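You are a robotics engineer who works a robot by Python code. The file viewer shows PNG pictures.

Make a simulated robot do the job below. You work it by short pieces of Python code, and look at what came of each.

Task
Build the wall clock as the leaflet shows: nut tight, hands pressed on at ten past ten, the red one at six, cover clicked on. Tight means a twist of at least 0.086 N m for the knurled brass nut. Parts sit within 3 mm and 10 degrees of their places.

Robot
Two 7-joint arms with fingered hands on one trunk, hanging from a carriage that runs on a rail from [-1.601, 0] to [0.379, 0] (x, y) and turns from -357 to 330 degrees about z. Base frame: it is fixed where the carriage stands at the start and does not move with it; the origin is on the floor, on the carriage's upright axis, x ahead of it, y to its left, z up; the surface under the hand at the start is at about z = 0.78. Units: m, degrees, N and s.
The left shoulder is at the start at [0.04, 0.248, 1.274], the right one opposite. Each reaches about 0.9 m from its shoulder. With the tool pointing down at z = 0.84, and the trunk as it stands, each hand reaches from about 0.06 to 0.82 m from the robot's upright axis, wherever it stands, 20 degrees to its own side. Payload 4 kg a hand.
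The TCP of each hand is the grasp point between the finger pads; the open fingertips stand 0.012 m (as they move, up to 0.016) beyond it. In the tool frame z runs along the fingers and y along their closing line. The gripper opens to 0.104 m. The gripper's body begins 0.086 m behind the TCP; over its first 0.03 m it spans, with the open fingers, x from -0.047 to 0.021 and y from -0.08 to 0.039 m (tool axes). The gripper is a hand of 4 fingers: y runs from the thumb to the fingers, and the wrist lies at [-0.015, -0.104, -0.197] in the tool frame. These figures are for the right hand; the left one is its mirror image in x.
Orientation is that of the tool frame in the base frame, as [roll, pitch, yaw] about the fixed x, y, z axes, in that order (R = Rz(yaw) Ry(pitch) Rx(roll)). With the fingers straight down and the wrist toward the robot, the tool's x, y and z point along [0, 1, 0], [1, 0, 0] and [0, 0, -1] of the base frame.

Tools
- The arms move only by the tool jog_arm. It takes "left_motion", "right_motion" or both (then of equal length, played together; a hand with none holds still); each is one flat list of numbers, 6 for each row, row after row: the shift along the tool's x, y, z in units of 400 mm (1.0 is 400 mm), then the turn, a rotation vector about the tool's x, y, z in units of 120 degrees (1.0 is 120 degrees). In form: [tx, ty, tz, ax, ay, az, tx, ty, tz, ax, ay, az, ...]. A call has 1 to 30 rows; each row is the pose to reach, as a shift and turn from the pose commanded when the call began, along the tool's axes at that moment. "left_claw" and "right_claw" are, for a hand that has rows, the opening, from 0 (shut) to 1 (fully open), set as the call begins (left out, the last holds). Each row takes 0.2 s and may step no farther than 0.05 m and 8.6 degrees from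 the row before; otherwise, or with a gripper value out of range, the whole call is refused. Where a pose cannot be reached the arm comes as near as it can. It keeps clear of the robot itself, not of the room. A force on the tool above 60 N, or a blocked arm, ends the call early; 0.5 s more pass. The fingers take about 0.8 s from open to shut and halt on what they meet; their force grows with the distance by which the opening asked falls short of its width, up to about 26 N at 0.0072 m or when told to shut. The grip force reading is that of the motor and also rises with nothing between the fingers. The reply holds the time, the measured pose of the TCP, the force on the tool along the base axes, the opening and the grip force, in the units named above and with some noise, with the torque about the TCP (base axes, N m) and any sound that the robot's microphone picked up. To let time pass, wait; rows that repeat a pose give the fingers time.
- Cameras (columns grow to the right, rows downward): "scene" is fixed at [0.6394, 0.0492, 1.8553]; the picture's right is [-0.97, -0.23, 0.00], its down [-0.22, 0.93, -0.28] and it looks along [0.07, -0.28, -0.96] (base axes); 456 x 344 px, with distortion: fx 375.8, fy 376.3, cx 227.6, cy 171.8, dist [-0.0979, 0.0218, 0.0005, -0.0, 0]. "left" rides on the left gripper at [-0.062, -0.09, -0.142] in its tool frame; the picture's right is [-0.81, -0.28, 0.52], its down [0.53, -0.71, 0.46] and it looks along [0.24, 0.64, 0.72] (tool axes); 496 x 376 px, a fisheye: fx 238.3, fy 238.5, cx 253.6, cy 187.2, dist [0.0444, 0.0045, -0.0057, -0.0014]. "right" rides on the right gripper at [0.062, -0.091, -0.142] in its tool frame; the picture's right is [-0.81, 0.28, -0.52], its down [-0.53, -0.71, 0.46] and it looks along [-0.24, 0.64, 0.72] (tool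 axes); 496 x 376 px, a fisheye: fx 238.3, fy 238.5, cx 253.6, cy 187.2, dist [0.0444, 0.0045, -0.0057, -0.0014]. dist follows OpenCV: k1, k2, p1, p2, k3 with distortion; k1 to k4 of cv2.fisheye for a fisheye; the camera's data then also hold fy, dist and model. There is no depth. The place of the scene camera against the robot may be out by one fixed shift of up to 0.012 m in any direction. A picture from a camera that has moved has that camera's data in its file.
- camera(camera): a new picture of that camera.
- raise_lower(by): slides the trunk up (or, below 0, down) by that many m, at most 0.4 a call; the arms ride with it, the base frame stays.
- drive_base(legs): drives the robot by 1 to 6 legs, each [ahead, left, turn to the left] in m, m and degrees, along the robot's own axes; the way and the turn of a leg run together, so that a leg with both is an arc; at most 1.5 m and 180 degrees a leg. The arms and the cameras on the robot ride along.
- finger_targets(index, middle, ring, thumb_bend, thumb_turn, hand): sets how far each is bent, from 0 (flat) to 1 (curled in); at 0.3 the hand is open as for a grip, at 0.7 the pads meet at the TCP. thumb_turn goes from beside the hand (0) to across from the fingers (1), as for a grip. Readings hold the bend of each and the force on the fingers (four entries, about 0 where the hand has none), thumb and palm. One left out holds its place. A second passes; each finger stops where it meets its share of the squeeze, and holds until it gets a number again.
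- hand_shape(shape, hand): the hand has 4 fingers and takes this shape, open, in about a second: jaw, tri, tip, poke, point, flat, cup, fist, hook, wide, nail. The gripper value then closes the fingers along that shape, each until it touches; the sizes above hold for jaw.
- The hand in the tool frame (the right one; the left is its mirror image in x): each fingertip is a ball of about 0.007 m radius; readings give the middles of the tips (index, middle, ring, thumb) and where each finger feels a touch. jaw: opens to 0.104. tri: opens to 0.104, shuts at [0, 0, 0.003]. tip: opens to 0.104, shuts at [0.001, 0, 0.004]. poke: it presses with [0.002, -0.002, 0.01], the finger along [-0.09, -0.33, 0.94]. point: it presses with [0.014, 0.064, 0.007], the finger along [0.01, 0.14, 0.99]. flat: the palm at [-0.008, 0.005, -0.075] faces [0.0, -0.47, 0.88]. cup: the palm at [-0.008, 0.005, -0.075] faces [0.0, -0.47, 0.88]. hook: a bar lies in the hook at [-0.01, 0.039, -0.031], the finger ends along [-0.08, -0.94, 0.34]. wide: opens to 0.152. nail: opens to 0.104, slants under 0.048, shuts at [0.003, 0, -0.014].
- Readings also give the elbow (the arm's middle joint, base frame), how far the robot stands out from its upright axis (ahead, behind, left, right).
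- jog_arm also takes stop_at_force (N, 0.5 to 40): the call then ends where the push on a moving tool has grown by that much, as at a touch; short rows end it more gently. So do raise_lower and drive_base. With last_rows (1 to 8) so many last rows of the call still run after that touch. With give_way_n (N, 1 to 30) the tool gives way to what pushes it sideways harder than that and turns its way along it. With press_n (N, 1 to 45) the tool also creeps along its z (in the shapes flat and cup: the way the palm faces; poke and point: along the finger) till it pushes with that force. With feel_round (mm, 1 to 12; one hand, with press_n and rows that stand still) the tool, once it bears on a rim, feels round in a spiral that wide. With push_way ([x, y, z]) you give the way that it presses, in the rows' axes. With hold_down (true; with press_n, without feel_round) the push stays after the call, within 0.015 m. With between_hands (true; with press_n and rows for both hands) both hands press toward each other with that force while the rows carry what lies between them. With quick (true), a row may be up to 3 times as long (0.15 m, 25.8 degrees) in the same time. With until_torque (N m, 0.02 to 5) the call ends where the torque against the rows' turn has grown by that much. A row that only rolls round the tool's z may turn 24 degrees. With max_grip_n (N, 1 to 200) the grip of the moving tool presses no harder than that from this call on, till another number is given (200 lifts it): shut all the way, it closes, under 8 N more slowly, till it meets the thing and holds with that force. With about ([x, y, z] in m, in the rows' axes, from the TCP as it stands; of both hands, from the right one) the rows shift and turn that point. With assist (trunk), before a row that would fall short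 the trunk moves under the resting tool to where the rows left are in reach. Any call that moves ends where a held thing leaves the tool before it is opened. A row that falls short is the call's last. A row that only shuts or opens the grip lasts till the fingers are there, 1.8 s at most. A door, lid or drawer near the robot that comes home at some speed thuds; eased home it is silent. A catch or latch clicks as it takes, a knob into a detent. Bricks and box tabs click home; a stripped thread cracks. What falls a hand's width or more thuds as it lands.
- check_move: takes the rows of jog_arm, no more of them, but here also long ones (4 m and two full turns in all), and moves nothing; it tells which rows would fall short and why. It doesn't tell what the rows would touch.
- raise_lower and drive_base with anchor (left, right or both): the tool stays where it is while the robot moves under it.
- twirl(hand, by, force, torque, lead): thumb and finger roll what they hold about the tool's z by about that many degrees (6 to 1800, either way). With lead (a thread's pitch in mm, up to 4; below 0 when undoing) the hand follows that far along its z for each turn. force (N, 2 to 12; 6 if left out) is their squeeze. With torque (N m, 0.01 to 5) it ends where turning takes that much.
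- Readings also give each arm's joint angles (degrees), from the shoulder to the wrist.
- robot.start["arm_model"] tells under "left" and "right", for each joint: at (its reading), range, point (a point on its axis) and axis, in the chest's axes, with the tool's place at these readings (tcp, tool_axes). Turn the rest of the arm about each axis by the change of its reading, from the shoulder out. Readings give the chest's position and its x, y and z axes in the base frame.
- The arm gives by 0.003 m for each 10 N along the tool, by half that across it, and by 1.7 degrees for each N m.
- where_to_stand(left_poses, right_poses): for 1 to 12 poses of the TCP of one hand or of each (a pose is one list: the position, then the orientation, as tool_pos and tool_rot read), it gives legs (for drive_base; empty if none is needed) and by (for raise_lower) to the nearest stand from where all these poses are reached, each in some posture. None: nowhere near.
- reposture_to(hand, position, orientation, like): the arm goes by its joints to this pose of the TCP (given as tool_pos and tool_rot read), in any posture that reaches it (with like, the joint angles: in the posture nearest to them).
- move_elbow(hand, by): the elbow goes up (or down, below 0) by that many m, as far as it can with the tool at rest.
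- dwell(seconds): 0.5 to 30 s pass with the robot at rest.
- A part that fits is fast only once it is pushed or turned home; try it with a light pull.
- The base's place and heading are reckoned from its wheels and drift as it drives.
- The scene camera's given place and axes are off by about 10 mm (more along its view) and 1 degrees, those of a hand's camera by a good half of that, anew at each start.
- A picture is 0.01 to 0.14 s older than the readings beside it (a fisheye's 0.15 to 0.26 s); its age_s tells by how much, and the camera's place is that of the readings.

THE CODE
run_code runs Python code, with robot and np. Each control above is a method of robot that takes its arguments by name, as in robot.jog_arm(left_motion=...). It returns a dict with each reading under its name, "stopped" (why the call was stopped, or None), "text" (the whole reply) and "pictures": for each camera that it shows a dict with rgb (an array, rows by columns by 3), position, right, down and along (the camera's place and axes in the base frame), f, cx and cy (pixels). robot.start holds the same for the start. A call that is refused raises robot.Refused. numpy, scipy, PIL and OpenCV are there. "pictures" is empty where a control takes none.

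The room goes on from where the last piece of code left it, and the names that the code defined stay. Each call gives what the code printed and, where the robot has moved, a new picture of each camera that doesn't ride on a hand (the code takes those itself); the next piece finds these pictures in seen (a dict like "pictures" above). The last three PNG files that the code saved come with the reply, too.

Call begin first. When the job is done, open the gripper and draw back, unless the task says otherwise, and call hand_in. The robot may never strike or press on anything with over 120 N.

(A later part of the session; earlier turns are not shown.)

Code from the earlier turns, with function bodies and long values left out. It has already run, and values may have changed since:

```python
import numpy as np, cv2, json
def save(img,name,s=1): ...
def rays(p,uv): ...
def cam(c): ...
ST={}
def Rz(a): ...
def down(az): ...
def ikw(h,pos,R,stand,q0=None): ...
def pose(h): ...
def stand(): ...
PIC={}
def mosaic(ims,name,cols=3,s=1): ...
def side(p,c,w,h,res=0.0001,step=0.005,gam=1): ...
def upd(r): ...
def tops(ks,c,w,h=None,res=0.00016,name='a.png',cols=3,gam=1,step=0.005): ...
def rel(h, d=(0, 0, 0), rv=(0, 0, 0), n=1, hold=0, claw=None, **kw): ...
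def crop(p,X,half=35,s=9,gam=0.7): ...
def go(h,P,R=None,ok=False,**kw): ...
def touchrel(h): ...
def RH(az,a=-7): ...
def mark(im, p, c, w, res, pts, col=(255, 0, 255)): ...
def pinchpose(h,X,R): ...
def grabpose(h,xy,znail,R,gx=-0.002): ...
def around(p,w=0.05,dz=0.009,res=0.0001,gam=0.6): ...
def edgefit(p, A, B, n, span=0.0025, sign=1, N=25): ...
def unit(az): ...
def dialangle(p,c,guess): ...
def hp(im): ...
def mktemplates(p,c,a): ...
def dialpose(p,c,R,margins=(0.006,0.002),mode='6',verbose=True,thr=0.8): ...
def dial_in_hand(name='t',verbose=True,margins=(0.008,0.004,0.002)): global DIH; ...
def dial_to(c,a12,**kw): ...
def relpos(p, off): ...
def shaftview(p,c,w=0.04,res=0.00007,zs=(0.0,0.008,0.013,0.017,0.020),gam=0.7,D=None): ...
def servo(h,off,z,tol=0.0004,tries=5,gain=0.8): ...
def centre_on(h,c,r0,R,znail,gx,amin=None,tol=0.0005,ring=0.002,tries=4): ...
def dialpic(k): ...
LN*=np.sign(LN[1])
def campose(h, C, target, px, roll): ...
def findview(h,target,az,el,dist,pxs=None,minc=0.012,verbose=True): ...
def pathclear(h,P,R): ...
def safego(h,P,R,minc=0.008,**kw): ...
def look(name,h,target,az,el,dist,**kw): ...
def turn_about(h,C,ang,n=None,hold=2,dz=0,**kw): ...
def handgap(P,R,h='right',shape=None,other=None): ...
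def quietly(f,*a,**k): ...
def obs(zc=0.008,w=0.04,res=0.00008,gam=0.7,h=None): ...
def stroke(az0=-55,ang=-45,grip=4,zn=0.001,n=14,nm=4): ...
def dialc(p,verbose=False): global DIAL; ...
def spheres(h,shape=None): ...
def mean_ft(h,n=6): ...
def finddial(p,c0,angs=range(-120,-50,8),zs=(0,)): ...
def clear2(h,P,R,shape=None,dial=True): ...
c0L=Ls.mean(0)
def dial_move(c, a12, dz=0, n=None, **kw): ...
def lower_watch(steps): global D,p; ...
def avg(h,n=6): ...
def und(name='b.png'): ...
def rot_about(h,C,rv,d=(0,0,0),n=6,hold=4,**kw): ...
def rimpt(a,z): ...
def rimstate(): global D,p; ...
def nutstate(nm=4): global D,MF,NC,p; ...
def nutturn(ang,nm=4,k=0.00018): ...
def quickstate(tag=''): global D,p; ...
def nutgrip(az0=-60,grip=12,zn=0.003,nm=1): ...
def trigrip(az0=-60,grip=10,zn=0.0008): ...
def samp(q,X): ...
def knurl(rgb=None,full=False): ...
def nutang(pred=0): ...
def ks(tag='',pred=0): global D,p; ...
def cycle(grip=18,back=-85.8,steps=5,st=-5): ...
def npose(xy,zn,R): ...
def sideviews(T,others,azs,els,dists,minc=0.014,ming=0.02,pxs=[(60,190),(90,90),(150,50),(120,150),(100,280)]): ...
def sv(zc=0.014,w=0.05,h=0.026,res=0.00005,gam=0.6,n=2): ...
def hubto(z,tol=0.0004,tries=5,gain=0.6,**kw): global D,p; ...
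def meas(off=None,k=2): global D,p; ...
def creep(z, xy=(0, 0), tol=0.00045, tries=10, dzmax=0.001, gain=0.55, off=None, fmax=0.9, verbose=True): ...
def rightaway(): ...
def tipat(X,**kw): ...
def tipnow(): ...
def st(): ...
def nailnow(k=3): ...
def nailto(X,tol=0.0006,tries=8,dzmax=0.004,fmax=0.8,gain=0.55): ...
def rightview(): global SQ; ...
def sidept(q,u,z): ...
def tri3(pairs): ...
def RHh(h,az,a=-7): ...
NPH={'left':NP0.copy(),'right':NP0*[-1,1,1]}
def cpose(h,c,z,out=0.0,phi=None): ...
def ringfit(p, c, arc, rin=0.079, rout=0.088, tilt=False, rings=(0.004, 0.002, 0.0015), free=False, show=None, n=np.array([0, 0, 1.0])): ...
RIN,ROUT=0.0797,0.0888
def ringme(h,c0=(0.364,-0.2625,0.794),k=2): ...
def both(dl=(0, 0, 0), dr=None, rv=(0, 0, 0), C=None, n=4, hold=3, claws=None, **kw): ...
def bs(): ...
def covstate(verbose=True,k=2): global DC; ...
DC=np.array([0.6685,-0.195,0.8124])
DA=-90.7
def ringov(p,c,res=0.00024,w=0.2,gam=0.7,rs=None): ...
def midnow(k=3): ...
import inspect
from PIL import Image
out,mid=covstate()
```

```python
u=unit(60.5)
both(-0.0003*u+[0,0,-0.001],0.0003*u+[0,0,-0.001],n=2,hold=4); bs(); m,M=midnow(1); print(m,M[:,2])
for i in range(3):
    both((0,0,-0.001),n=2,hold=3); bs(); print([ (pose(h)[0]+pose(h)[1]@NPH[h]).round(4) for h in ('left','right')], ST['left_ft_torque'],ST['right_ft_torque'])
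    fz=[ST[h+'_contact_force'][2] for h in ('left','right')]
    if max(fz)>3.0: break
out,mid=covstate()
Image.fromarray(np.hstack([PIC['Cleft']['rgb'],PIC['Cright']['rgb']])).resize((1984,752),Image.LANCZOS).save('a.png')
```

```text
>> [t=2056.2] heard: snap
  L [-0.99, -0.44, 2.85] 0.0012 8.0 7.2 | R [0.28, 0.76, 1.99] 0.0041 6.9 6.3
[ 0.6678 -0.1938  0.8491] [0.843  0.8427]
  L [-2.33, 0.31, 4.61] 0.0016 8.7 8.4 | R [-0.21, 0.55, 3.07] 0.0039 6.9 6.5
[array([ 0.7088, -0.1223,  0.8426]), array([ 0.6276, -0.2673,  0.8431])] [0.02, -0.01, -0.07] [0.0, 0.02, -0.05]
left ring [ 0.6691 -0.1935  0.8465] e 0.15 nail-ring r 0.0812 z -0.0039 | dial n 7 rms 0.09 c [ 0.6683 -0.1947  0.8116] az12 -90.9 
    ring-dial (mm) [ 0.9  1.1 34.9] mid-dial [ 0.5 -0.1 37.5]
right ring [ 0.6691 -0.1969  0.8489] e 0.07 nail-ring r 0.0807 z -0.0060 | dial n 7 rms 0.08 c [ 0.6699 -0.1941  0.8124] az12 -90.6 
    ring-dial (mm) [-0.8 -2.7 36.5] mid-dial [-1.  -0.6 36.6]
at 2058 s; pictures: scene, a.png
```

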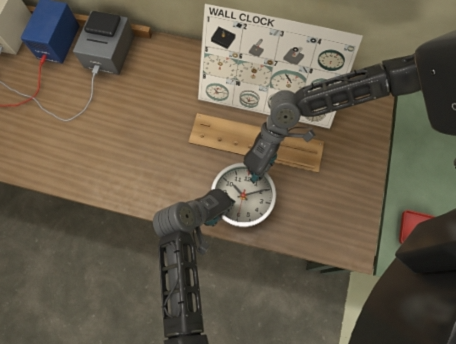

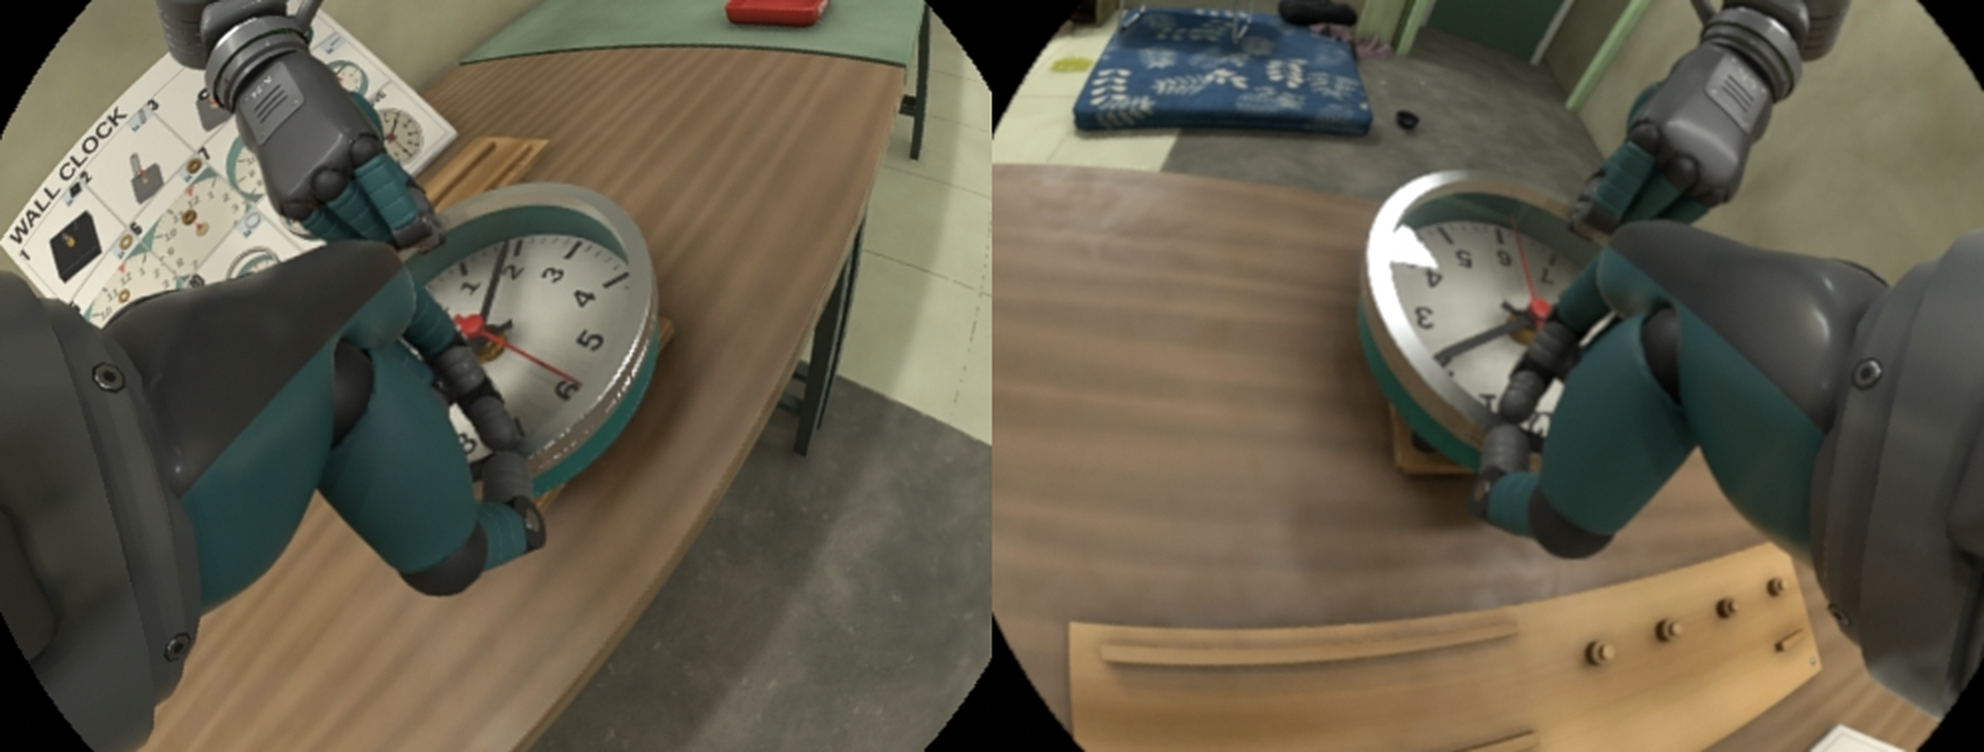

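```python
def nz(): return [ (pose(h)[0]+pose(h)[1]@NPH[h]).round(4) for h in ('left','right')]
both((0,0,-0.0008),(0,0,-0.0012),n=2,hold=3); bs(); print(nz())
both((0,0,0.0028),n=3,hold=3); bs(); print(nz())
out,mid=covstate()
for i in range(3):
    both((0,0,0.001),n=2,hold=4); bs(); print(nz())
    if ST['left_mean force'][2]+ST['right_mean force'][2]<-2.2: break
out,mid=covstate()
Image.fromarray(np.hstack([PIC['Cleft']['rgb'],PIC['Cright']['rgb']])).resize((1984,752),Image.LANCZOS).save('a.png')
```

```text
L [-1.97, -0.03, 6.35] 0.002 9.3 8.9 | R [0.08, 1.06, 4.64] 0.0042 8.0 7.0
[array([ 0.7081, -0.1241,  0.8421]), array([ 0.6279, -0.2673,  0.8427])]
  L [-1.09, -2.3, 0.5] 0.0014 8.1 6.3 | R [1.77, 1.64, 0.98] 0.0032 7.2 5.0
[array([ 0.7078, -0.1236,  0.8426]), array([ 0.6277, -0.2676,  0.8436])]
left ring [ 0.6699 -0.1934  0.8474] e 0.18 nail-ring r 0.0800 z -0.0047 | dial n 7 rms 0.13 c [ 0.6681 -0.1952  0.8118] az12 -90.7 
    ring-dial (mm) [ 1.8  1.7 35.6] mid-dial [ 0.4 -0.  37.6]
right ring [ 0.6692 -0.1962  0.8483] e 0.06 nail-ring r 0.0816 z -0.0050 | dial n 7 rms 0.08 c [ 0.6698 -0.1941  0.8125] az12 -90.3 
    ring-dial (mm) [-0.6 -2.1 35.9] mid-dial [-1.3 -1.  36.9]
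  L [-0.71, -0.96, -1.36] 0.0011 6.8 5.8 | R [0.71, 0.49, -1.24] 0.0026 5.6 4.6
[array([ 0.7088, -0.1224,  0.8441]), array([ 0.6273, -0.2673,  0.8431])]
left ring [ 0.6696 -0.1923  0.8488] e 0.19 nail-ring r 0.0795 z -0.0048 | dial n 7 rms 0.14 c [ 0.6678 -0.1947  0.8127] az12 -90.8 
    ring-dial (mm) [ 1.9  2.3 36.1] mid-dial [ 0.1 -0.1 37.2]
right ring [ 0.6684 -0.1958  0.8471] e 0.06 nail-ring r 0.0819 z -0.0039 | dial n 7 rms 0.12 c [ 0.669  -0.1944  0.8121] az12 -90.4 
    ring-dial (mm) [-0.6 -1.4 35. ] mid-dial [-1.2 -0.4 37.9]
at 2062 s; pictures: scene, a.png
```

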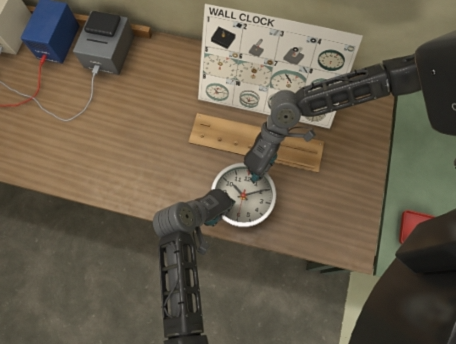

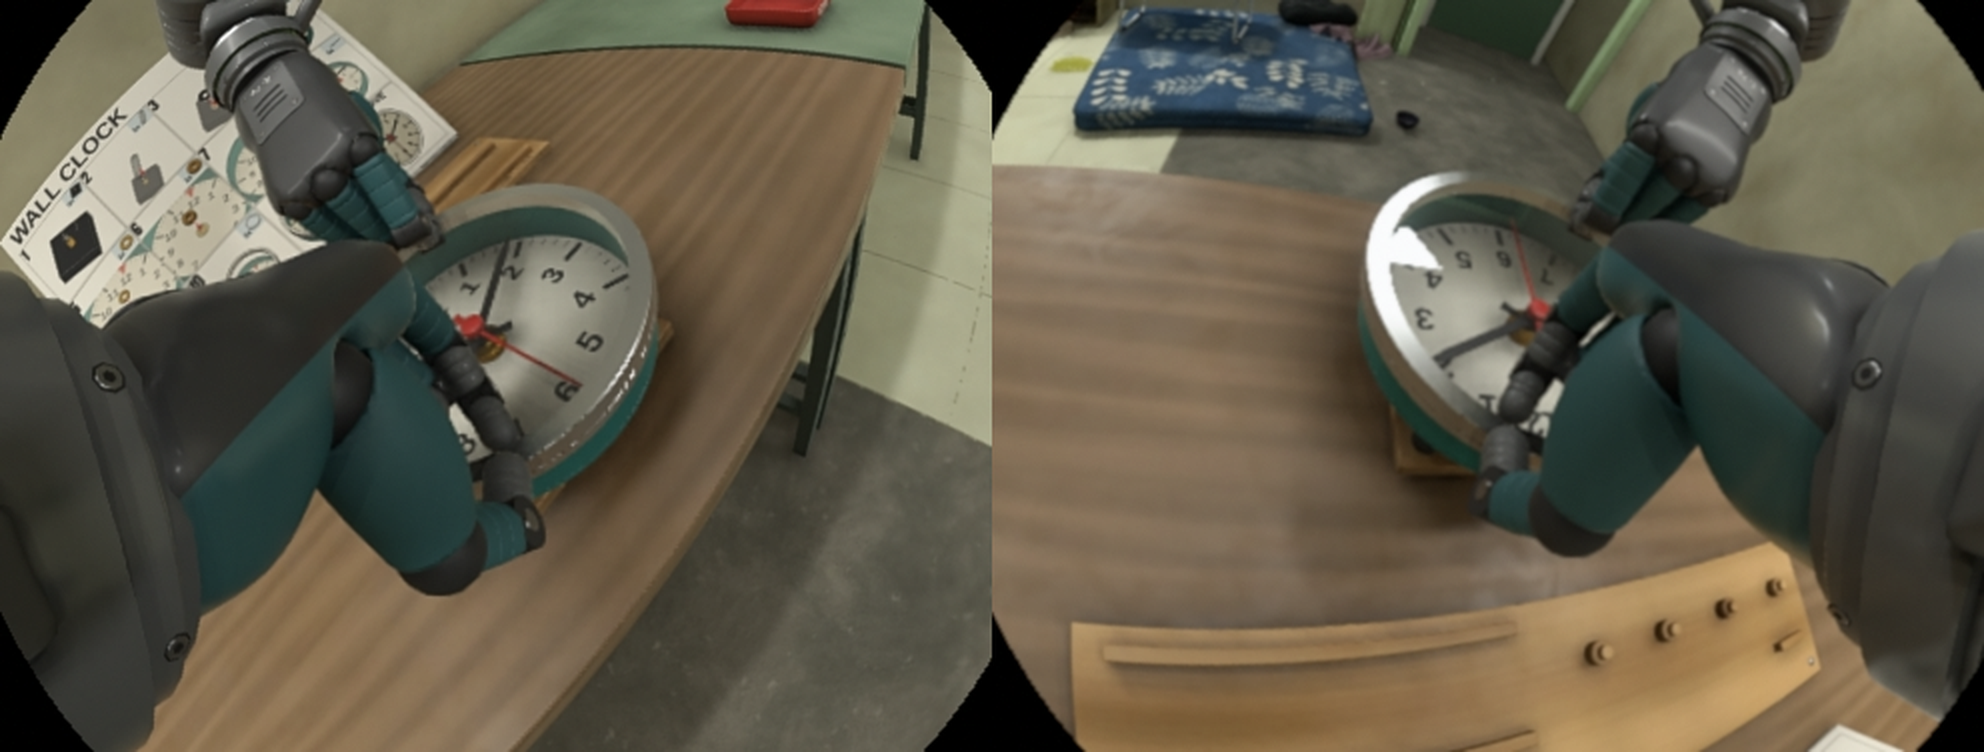

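```python
both((0,0,-0.0006),n=2,hold=3); bs()
both((0,0,0),n=1,hold=5,claws=0.19); bs(); print(ST['left_fingertips'],ST['right_fingertips'])
both((0,0,0.008),n=3,hold=2); bs()
both((0,0,0.02),n=3,hold=2); bs()
out,mid=covstate(verbose=False)
Image.fromarray(np.hstack([PIC['Cleft']['rgb'],PIC['Cright']['rgb']])).resize((1984,752),Image.LANCZOS).save('a.png')
```

```text
L [-1.22, -1.51, -1.74] 0.0011 6.9 5.7 | R [0.7, 0.39, 0.69] 0.0026 5.9 5.1
  L [-0.22, -0.4, -0.28] 0.02 0.0 0.0 | R [0.13, 0.09, 0.27] 0.0197 0.0 0.0
[[-0.0023, 0.0176, -0.014], [0.0083, -0.0041, -0.0475], [0.025, -0.0071, -0.0545], [-0.0019, -0.0183, -0.0149]] [[0.0028, 0.0166, -0.0133], [-0.0078, -0.0034, -0.0477], [-0.0251, -0.0072, -0.0548], [0.0032, -0.0177, -0.0145]]
  L [0.1, 0.41, -0.39] 0.02 0.0 0.0 | R [-0.33, 0.18, -0.02] 0.0197 0.0 0.1
  L [0.35, 0.59, 0.19] 0.02 0.0 0.0 | R [-0.06, 0.04, -0.25] 0.0197 0.0 0.0
    ring-dial (mm) [-0.6 -1.4 65.8] mid-dial [-0.3  0.9 66.3]
    ring-dial (mm) [ -3.4 -10.6  71.2] mid-dial [-1.4 -0.8 65.4]
at 2067 s; pictures: scene, a.png
```

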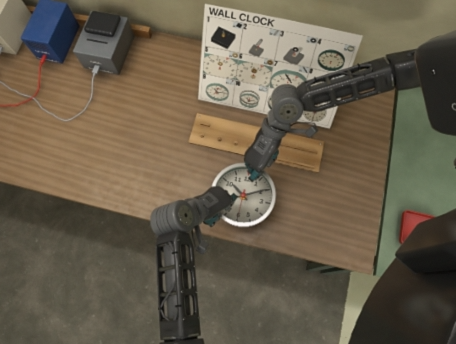

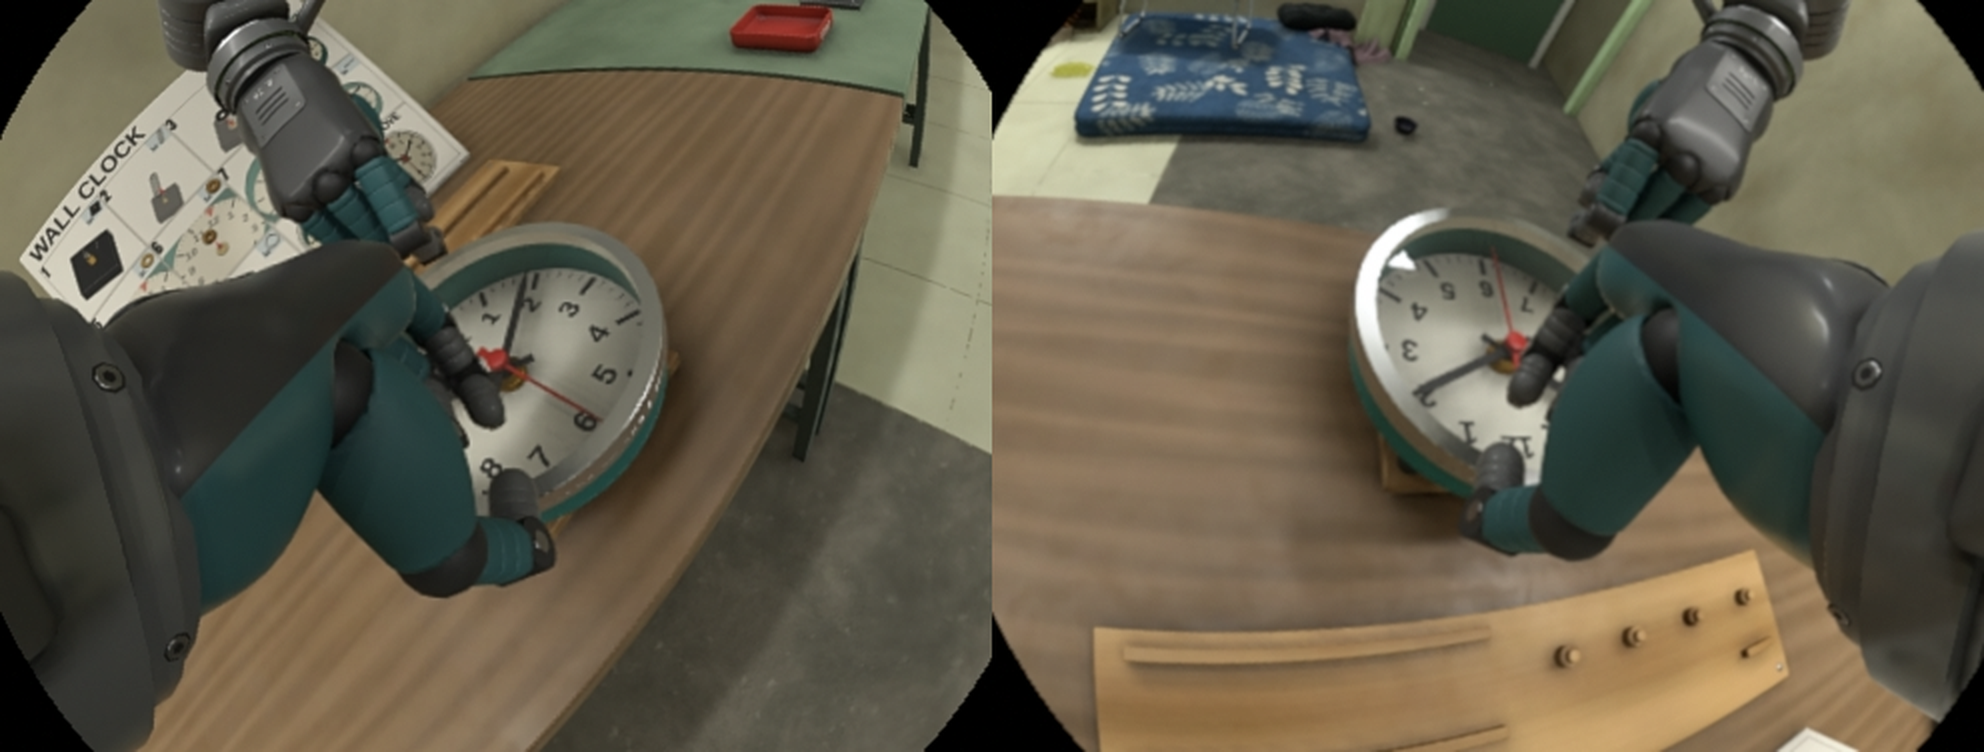

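```python
both((0,0,0.08),n=5,hold=1); bs()
u=unit(60.5)
both(0.08*u+[0,0,0.03],-0.10*u+[-0.06,0.03,0.08],n=8,hold=2); bs()
print(pose('left')[0],pose('right')[0])
for az,el,d in ((150,88,0.24),(120,80,0.24),(100,15,0.22),(60,12,0.22),(150,12,0.22)):
    print(az,el); findview('left',[0.668,-0.195,0.83],az,el,d)
```

```text
L [-0.1, -0.2, -0.2] 0.02 0.0 0.1 | R [-0.1, -0.1, -0.2] 0.0197 0.0 0.1
  L [0.06, 0.38, 0.25] 0.02 0.1 0.0 | R [-0.36, -0.12, 0.71] 0.0197 0.1 0.0
[ 0.7509 -0.0543  0.9739] [ 0.5198 -0.3231  1.0248]
150 88
(380, 280) 90 [ 0.6909 -0.2849  0.9198] (0.143, 0.085, 0.192) 37 [ 41.  14. -65.  84.  55. -65. -32.]
120 80
(380, 280) 60 [ 0.6853 -0.2721  0.9321] (0.157, 0.097, 0.216) 42 [ 34.  19. -61.  95.  49. -61. -33.]
100 15
(330, 120) 15 [ 0.7461 -0.1062  0.8196] (0.025, 0.012, 0.32) 49 [ -3.  41. -48.  95.  71.   6. -51.]
60 12
(380, 120) 15 [ 0.8082 -0.1741  0.8138] (0.014, 0.042, 0.264) 34 [  14.   11.  -13.   55.   99.  -62. -105.]
150 12
(350, 200) 75 [ 0.6398 -0.1639  0.9134] (0.071, 0.057, 0.29) 41 [-13.  18. -61.  99. -96. -54.  35.]
at 2071 s; pictures: scene
```

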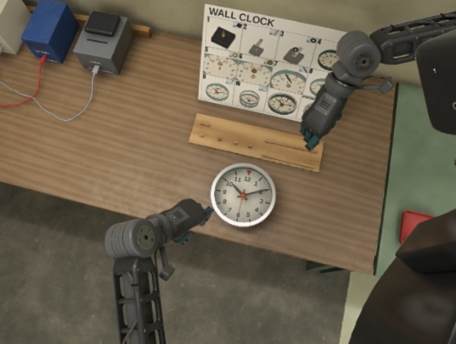

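```python
print(ST['right_elbow'],ST['left_elbow'],c0L,LN)
P,R=pose('right')
for d in ((-0.06,0.03,0.0),(-0.10,0.03,-0.02),(-0.05,0.0,0.02)):
    print(d,ikw('right',P+d,R,stand(),ST['right_joint angles']),pathclear('right',P+np.array(d),R))
```

```text
[0.18, -0.5464, 1.295] [0.6799, 0.3301, 1.1576] [ 0.6553 -0.5242  0.8751] [-0.0037  0.8624  0.5062]
(-0.06, 0.03, 0.0) (array([ 35.4301,  79.8633, -65.1813, 136.3269,  93.7826, -51.5534, -44.6395]), np.float64(4.820896516546833e-16), np.float64(7.67308680867589), array([ 0.1324, -0.5388,  1.3142])) [0.251 0.207 0.198]
(-0.1, 0.03, -0.02) (array([ 29.8932,  86.3111, -67.177 , 138.958 ,  93.0709, -45.2544, -49.8819]), np.float64(6.297923805868578e-16), np.float64(5.042048171524129), array([ 0.1072, -0.5331,  1.339 ])) [0.231 0.207 0.198]
(-0.05, 0.0, 0.02) (array([ 38.1972,  81.6226, -62.5896, 133.5049, 101.2008, -55.0185, -49.3589]), np.float64(4.871159621715335e-16), np.float64(10.495109956023839), array([ 0.129 , -0.5398,  1.326 ])) [0.251 0.207 0.198]
at 2071 s; pictures: none, as the robot has not moved
```

```python
p=seen['scene']
import contextlib
s=snapS() if 'snapS' in globals() else None
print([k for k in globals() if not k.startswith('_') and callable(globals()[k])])
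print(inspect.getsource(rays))
Image.fromarray(p['rgb']).resize((1368,1032),Image.LANCZOS).save('a.png')
print(ST['text'])
```

```text
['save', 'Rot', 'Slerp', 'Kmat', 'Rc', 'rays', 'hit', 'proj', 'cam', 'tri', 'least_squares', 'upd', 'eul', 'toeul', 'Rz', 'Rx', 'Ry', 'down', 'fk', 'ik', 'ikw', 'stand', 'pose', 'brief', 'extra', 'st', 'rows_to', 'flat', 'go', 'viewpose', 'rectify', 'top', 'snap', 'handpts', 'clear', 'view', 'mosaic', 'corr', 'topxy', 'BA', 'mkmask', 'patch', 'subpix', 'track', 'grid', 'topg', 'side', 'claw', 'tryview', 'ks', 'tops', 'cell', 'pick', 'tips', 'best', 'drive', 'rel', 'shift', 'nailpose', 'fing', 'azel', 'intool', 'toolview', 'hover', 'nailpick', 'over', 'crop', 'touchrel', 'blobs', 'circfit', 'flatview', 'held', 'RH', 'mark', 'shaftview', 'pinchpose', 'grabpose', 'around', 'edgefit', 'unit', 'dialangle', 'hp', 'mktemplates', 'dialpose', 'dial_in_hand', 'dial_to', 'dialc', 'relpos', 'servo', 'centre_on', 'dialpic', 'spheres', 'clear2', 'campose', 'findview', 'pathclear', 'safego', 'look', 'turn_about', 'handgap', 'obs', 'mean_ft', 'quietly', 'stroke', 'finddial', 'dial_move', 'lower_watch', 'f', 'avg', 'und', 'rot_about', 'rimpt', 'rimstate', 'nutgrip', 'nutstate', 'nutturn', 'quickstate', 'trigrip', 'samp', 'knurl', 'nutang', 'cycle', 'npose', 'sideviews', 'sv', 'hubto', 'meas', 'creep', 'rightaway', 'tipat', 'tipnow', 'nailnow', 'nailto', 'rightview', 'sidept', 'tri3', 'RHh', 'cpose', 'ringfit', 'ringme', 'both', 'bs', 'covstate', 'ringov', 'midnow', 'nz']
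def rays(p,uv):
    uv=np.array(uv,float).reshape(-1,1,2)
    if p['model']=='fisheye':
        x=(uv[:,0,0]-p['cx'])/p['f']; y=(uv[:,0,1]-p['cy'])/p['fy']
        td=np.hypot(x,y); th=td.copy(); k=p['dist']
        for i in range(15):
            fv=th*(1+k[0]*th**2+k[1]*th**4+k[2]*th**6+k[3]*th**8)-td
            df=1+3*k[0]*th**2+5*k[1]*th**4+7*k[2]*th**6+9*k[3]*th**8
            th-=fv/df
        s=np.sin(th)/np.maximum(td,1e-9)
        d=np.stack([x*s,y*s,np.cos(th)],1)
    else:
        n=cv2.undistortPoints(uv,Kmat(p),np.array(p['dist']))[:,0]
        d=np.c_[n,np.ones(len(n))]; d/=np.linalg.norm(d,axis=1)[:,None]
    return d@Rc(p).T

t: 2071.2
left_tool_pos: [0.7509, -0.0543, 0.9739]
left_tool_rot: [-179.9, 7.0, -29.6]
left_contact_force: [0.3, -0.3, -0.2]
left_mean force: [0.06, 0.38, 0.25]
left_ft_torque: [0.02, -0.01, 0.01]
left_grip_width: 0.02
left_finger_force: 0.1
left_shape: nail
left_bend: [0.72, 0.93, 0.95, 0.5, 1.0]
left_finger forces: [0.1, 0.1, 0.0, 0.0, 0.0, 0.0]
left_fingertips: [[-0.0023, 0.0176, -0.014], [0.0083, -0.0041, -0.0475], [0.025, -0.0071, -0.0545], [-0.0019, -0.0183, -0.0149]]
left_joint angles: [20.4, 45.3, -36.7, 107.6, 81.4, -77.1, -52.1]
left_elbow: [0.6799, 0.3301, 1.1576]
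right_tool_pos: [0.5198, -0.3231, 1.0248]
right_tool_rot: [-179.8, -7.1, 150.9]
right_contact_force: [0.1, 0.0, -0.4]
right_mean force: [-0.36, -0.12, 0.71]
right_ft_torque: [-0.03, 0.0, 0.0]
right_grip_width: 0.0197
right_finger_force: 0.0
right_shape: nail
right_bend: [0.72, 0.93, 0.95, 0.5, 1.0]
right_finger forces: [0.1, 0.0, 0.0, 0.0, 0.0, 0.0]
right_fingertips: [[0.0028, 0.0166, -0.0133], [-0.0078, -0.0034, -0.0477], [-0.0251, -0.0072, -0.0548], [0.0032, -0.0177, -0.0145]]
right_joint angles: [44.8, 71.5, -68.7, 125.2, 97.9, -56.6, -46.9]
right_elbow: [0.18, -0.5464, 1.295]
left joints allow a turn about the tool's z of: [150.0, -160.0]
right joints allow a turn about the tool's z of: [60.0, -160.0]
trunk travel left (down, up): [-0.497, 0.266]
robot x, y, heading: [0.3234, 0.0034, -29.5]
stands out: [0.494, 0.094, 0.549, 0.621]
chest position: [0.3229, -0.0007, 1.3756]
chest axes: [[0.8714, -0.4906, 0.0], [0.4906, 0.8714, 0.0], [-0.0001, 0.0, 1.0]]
at 2071 s; pictures: a.png
```

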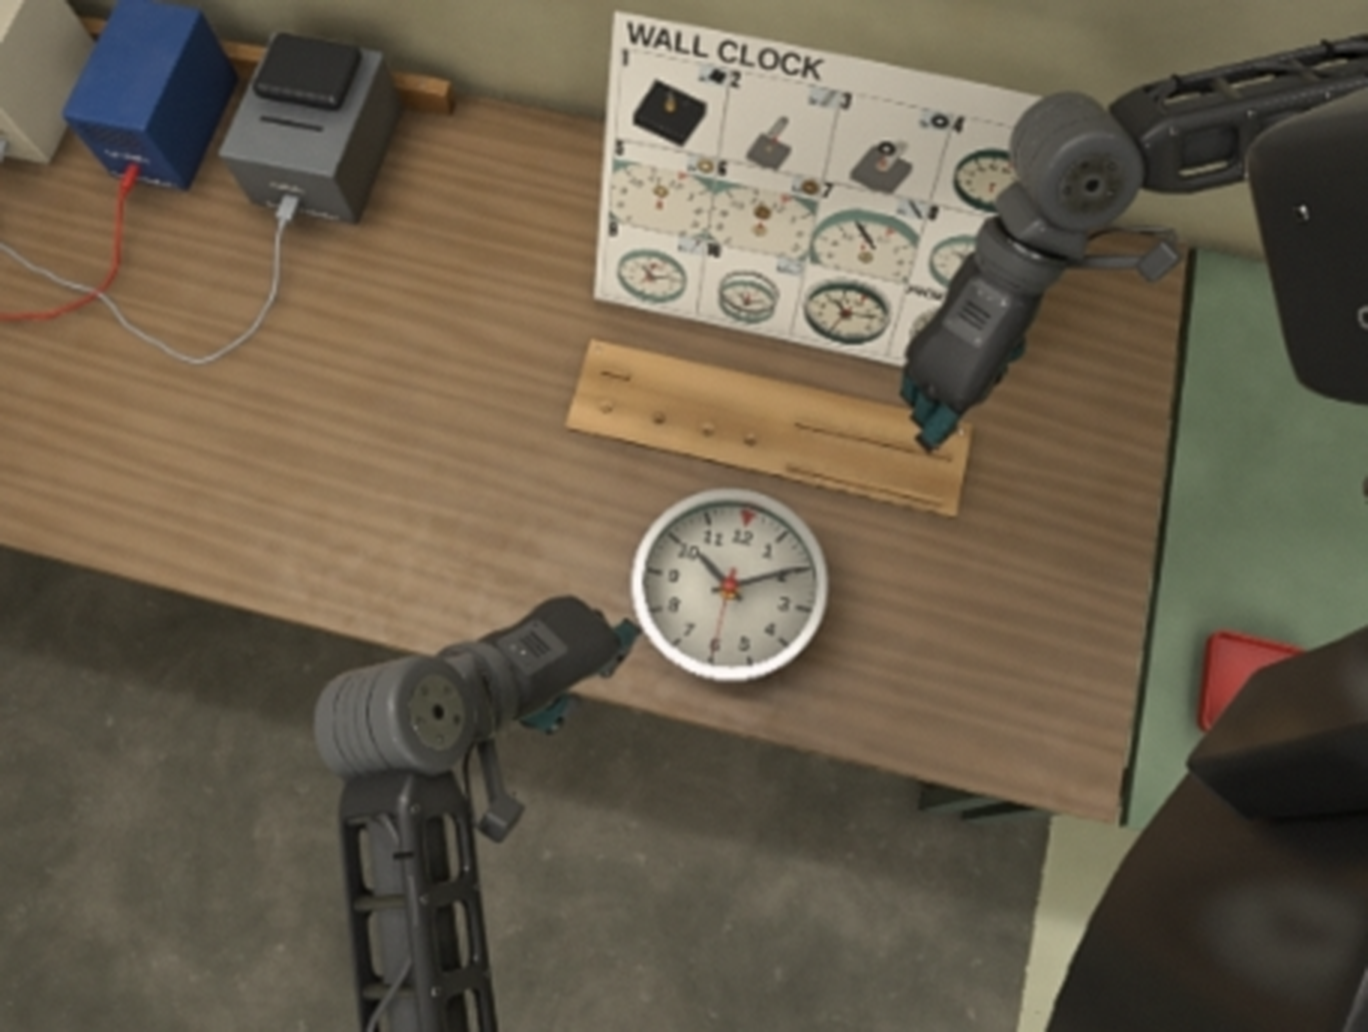

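```python
ps=cam('scene'); 
for uv in ((1195/3,250/3),(600/3,125/3),(460/3,100/3)):
    d=rays(ps,[uv])[0]; print(ps['position']+d*(0.78-ps['position'][2])/d[2])
P,R=pose('right')
for yaw in (0,15,30,45,60):
  for T in ((0.42,-0.25,1.02),(0.40,-0.18,1.0),(0.45,-0.28,1.0)):
    R2=Rz(yaw)@R
    q,e,m,el=ikw('right',np.array(T),R2,stand(),ST['right_joint angles']); print(yaw,T,np.round(q),round(e,4),round(m),el.round(3))
```

```text
[ 0.2349 -0.6845  0.78  ]
[ 0.9082 -0.682   0.78  ]
[ 1.0725 -0.6796  0.78  ]
0 (0.42, -0.25, 1.02) [ 31.  83. -68. 144.  83. -46. -37.] 0.0081 0 [ 0.118 -0.535  1.323]
0 (0.4, -0.18, 1.0) [ 24.  74. -73. 144.  60. -47. -20.] 0.054 0 [ 0.133 -0.528  1.274]
0 (0.45, -0.28, 1.0) [ 32.  79. -67. 136.  89. -49. -44.] 0.0 8 [ 0.133 -0.537  1.304]
15 (0.42, -0.25, 1.02) [ 34.  77. -68. 141.  90. -57. -51.] 0.0 3 [ 0.14  -0.538  1.299]
15 (0.4, -0.18, 1.0) [ 29.  69. -74. 144.  71. -56. -37.] 0.0162 0 [ 0.159 -0.528  1.253]
15 (0.45, -0.28, 1.0) [ 35.  73. -67. 133.  94. -60. -57.] 0.0 11 [ 0.155 -0.538  1.284]
30 (0.42, -0.25, 1.02) [ 39.  71. -70. 138.  94. -68. -61.] 0.0 6 [ 0.168 -0.539  1.278]
30 (0.4, -0.18, 1.0) [ 34.  63. -76. 142.  78. -66. -49.] 0.0 2 [ 0.189 -0.527  1.236]
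30 (0.45, -0.28, 1.0) [ 40.  68. -70. 129.  96. -70. -67.] 0.0 15 [ 0.183 -0.539  1.268]
45 (0.42, -0.25, 1.02) [ 45.  65. -75. 135.  96. -77. -70.] 0.0 9 [ 0.201 -0.541  1.266]
45 (0.4, -0.18, 1.0) [ 40.  57. -80. 139.  83. -74. -59.] 0.0 5 [ 0.226 -0.525  1.226]
45 (0.45, -0.28, 1.0) [ 46.  63. -75. 127.  97. -78. -76.] 0.0 17 [ 0.215 -0.54   1.26 ]
60 (0.42, -0.25, 1.02) [ 53.  60. -83. 133.  97. -83. -79.] 0.0 11 [ 0.238 -0.542  1.264]
60 (0.4, -0.18, 1.0) [ 48.  51. -87. 136.  87. -80. -67.] 0.0 8 [ 0.267 -0.523  1.225]
60 (0.45, -0.28, 1.0) [ 54.  58. -83. 125.  98. -84. -85.] 0.0 19 [ 0.249 -0.541  1.262]
at 2071 s; pictures: none, as the robot has not moved
```

```python
P,R=pose('right'); go('right',np.array((0.44,-0.27,1.0)),Rz(30)@R,quiet=True)
p=look('FT','left',[0.668,-0.195,0.83],130,86,0.24)
p=avg('left',3); PIC['FT']=p
D=dialpose(p,DC,Rz(DA),margins=(0.006,0.003,0.002),mode='4',thr=0.7)
print(ringfit(p,D[0]+[0,0,0.035],(0,360),RIN,ROUT,tilt=True,rings=(0.003,0.002,0.0015)))
print(ringfit(p,D[0]+[0,0,0.035],(0,360),RIN,ROUT,tilt=False,rings=(0.003,0.002,0.0015)))
save(p['rgb'],'a.png',2)
tops(['FT'],D[0]+[0,0,0.012],0.2,res=0.0002,name='b.png',cols=1,step=0.05)
```

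```text
(380, 280) 75 [ 0.6815 -0.2835  0.923 ] (0.146, 0.088, 0.199) 38 [ 40.  15. -65.  87.  56. -65. -36.]
dial n 21 rms 0.14 c [ 0.6684 -0.1938  0.8127] az12 -90.8 normal tilt(deg) [0. 0.]
(array([ 0.6682, -0.1939,  0.8467]), array([-0.3408, -0.0547]), 0.08180316000311327, np.float64(0.0))
(array([ 0.6684, -0.1939,  0.8468]), array([0., 0.]), 0.0901423770963522, np.float64(0.0))
at 2075 s; pictures: scene, a.png, b.png
```

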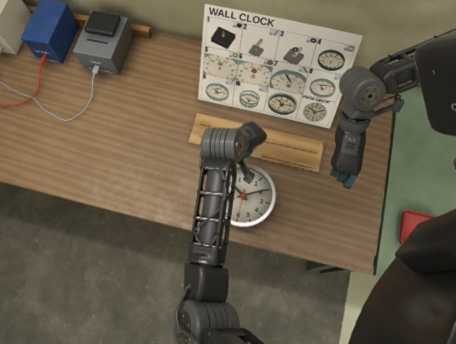

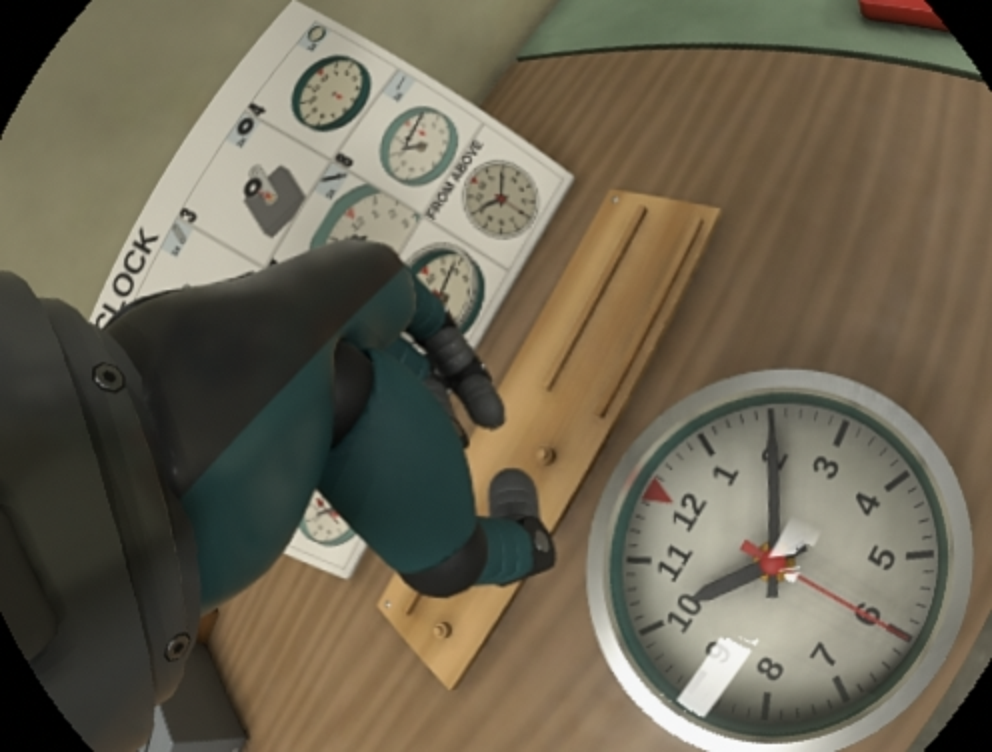

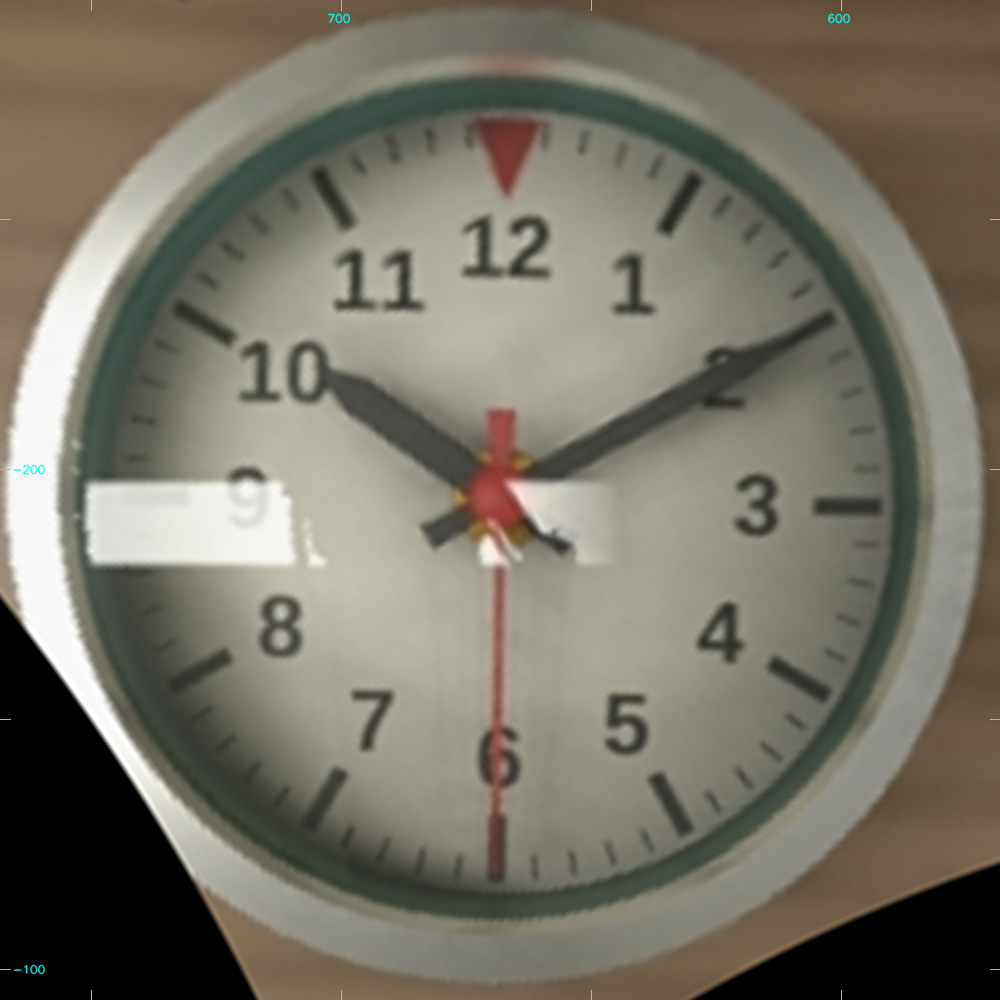

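```python
rel('left',(0,0,0.06),n=3)
P,R=pose('left'); go('left',np.array([0.72,-0.02,0.98]),Rz(-29.6+90)@down(0) if False else R,quiet=True)
v=findview('left',[0.668,-0.194,0.825],95,8,0.29,minc=0.035)
print(v is not None and pathclear('left',*v))
```

```text
(330, 120) 30 [ 0.7523 -0.0482  0.84  ] (0.06, 0.059, 0.384) 48 [  7.  55. -67.  96.  52.  29. -35.]
[0.06  0.059 0.384]
at 2079 s; pictures: scene
```

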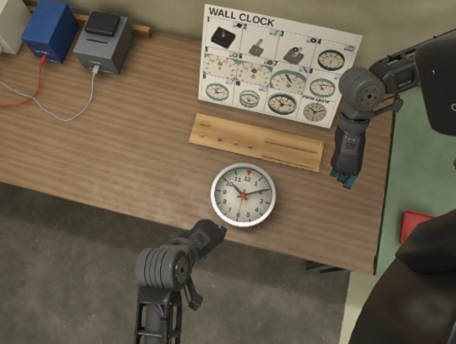

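```python
safego('left',*v); upd(robot.dwell(seconds=0.5)); p=avg('left',3); PIC['FS']=p
save(p['rgb'],'a.png',2)
save(side(p,np.array([0.6684,-0.194,0.82]),0.22,0.10,res=0.00015,step=0.01,gam=0.7),'b.png')
```

```text
at 2082 s; pictures: scene, a.png, b.png
```

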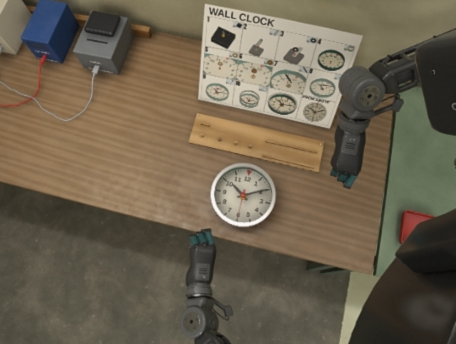

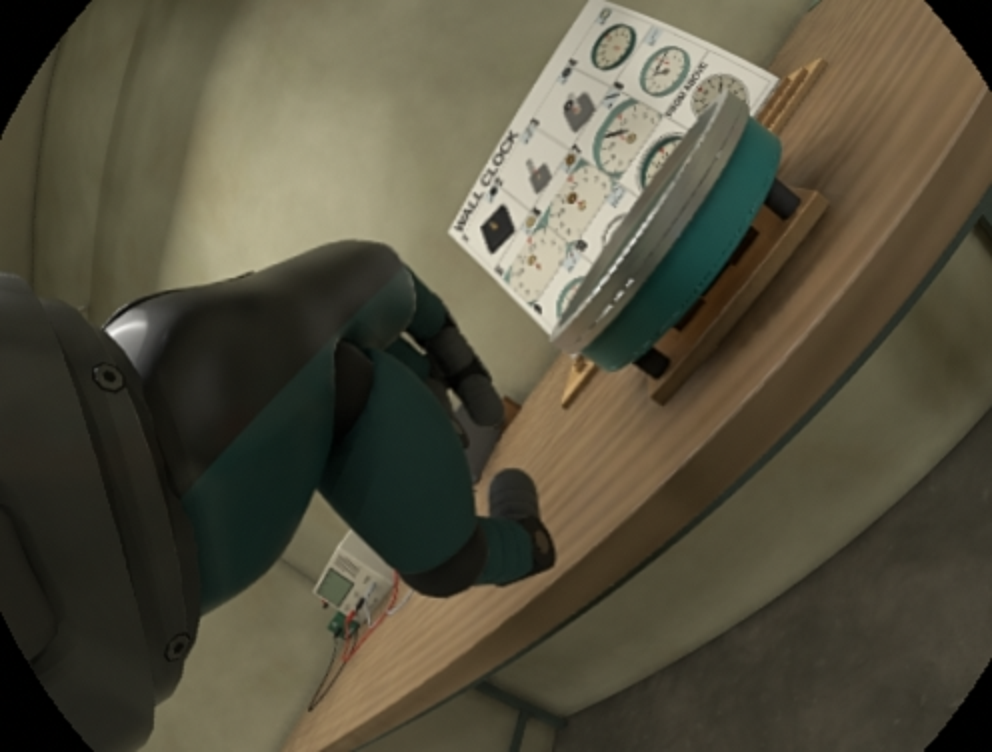

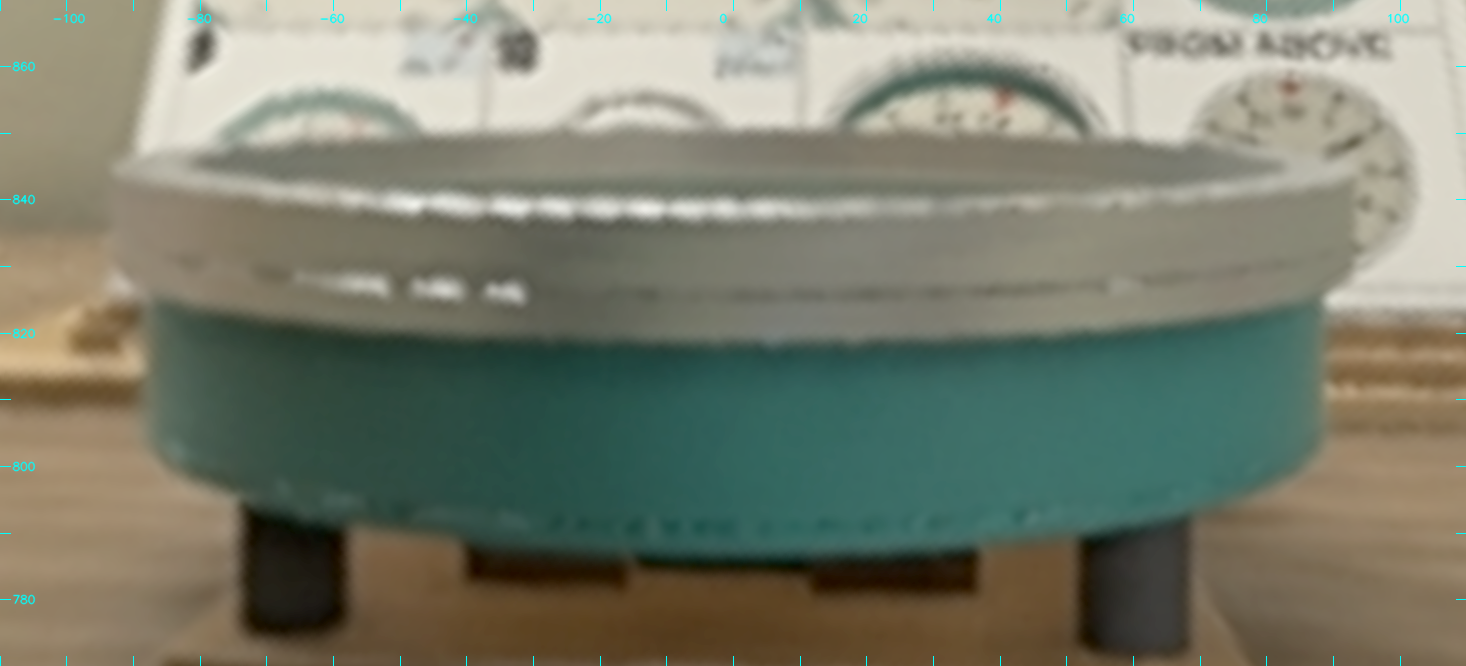

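```python
rel('left',(0.0,0.08,0.15),n=6,hold=1)
both((0,0,0),n=1,hold=5,claws=1.0)
upd(robot.dwell(seconds=2))
print(ST['left_tool_pos'],ST['right_tool_pos'],ST['left_grip_width'],ST['right_grip_width'],ST['left_contact_force'],ST['right_contact_force'])
ps=cam('scene')
s0=robot.start['pictures']['scene']['rgb'] if 'scene' in robot.start.get('pictures',{}) else None
if s0 is not None: mosaic([s0,ps['rgb']],'a.png',cols=2,s=2)
else: save(ps['rgb'],'a.png',3)
```

```text
[0.7541, 0.0303, 0.9884] [0.4395, -0.2694, 0.9976] 0.1041 0.1014 [0.8, 1.0, -0.6] [-0.1, -0.4, 0.2]
at 2088 s; pictures: scene, a.png
```

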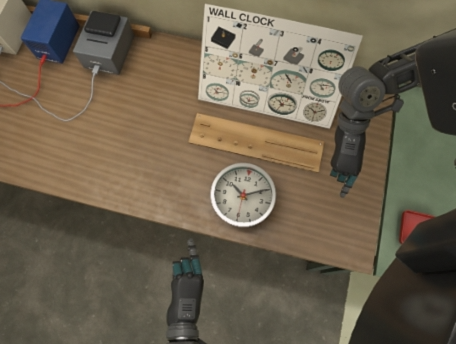

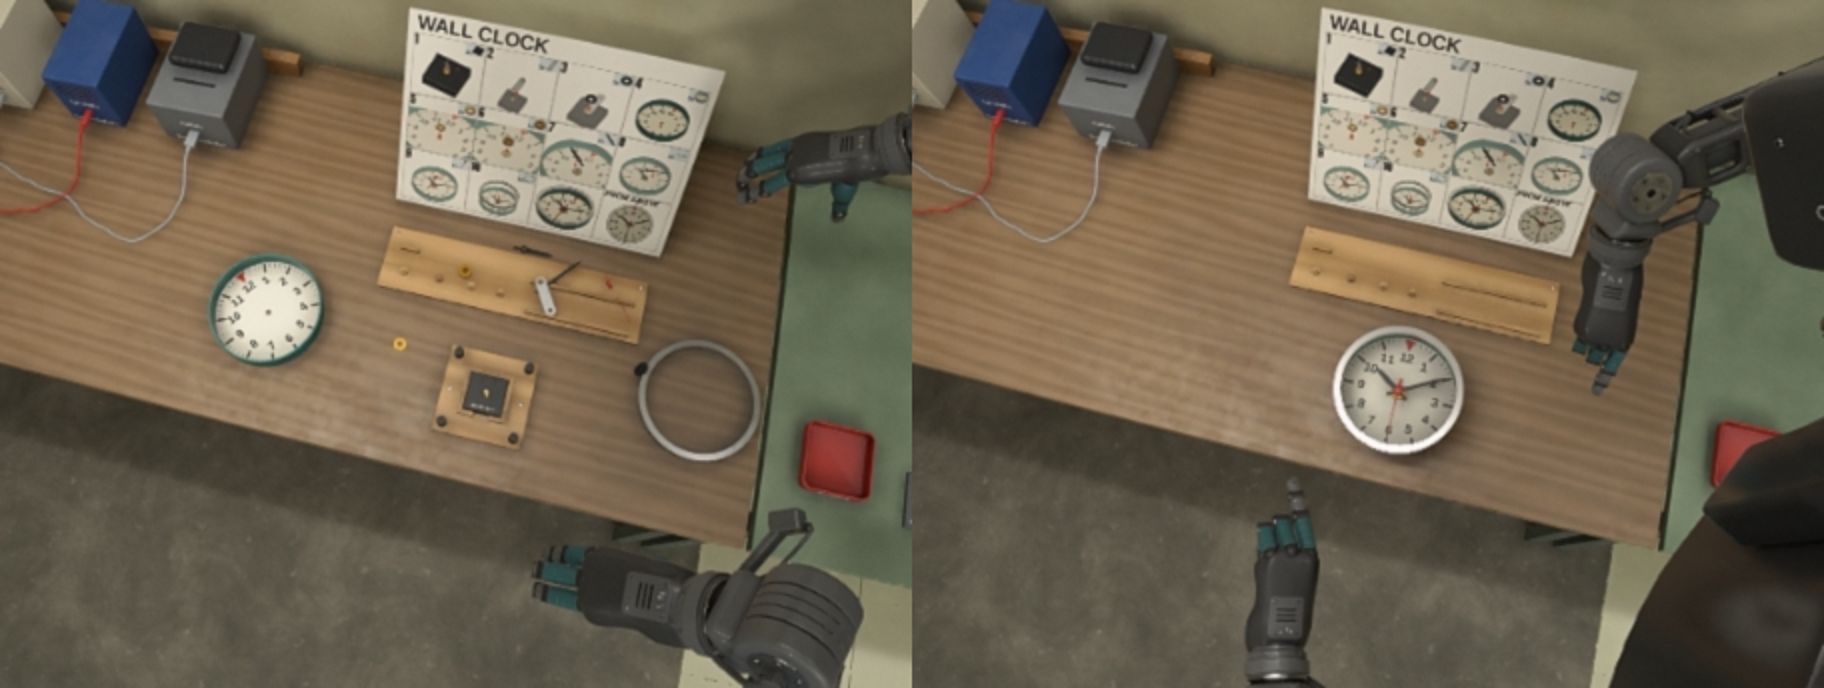

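Request:
hand_in()

```text
Handed in.
```

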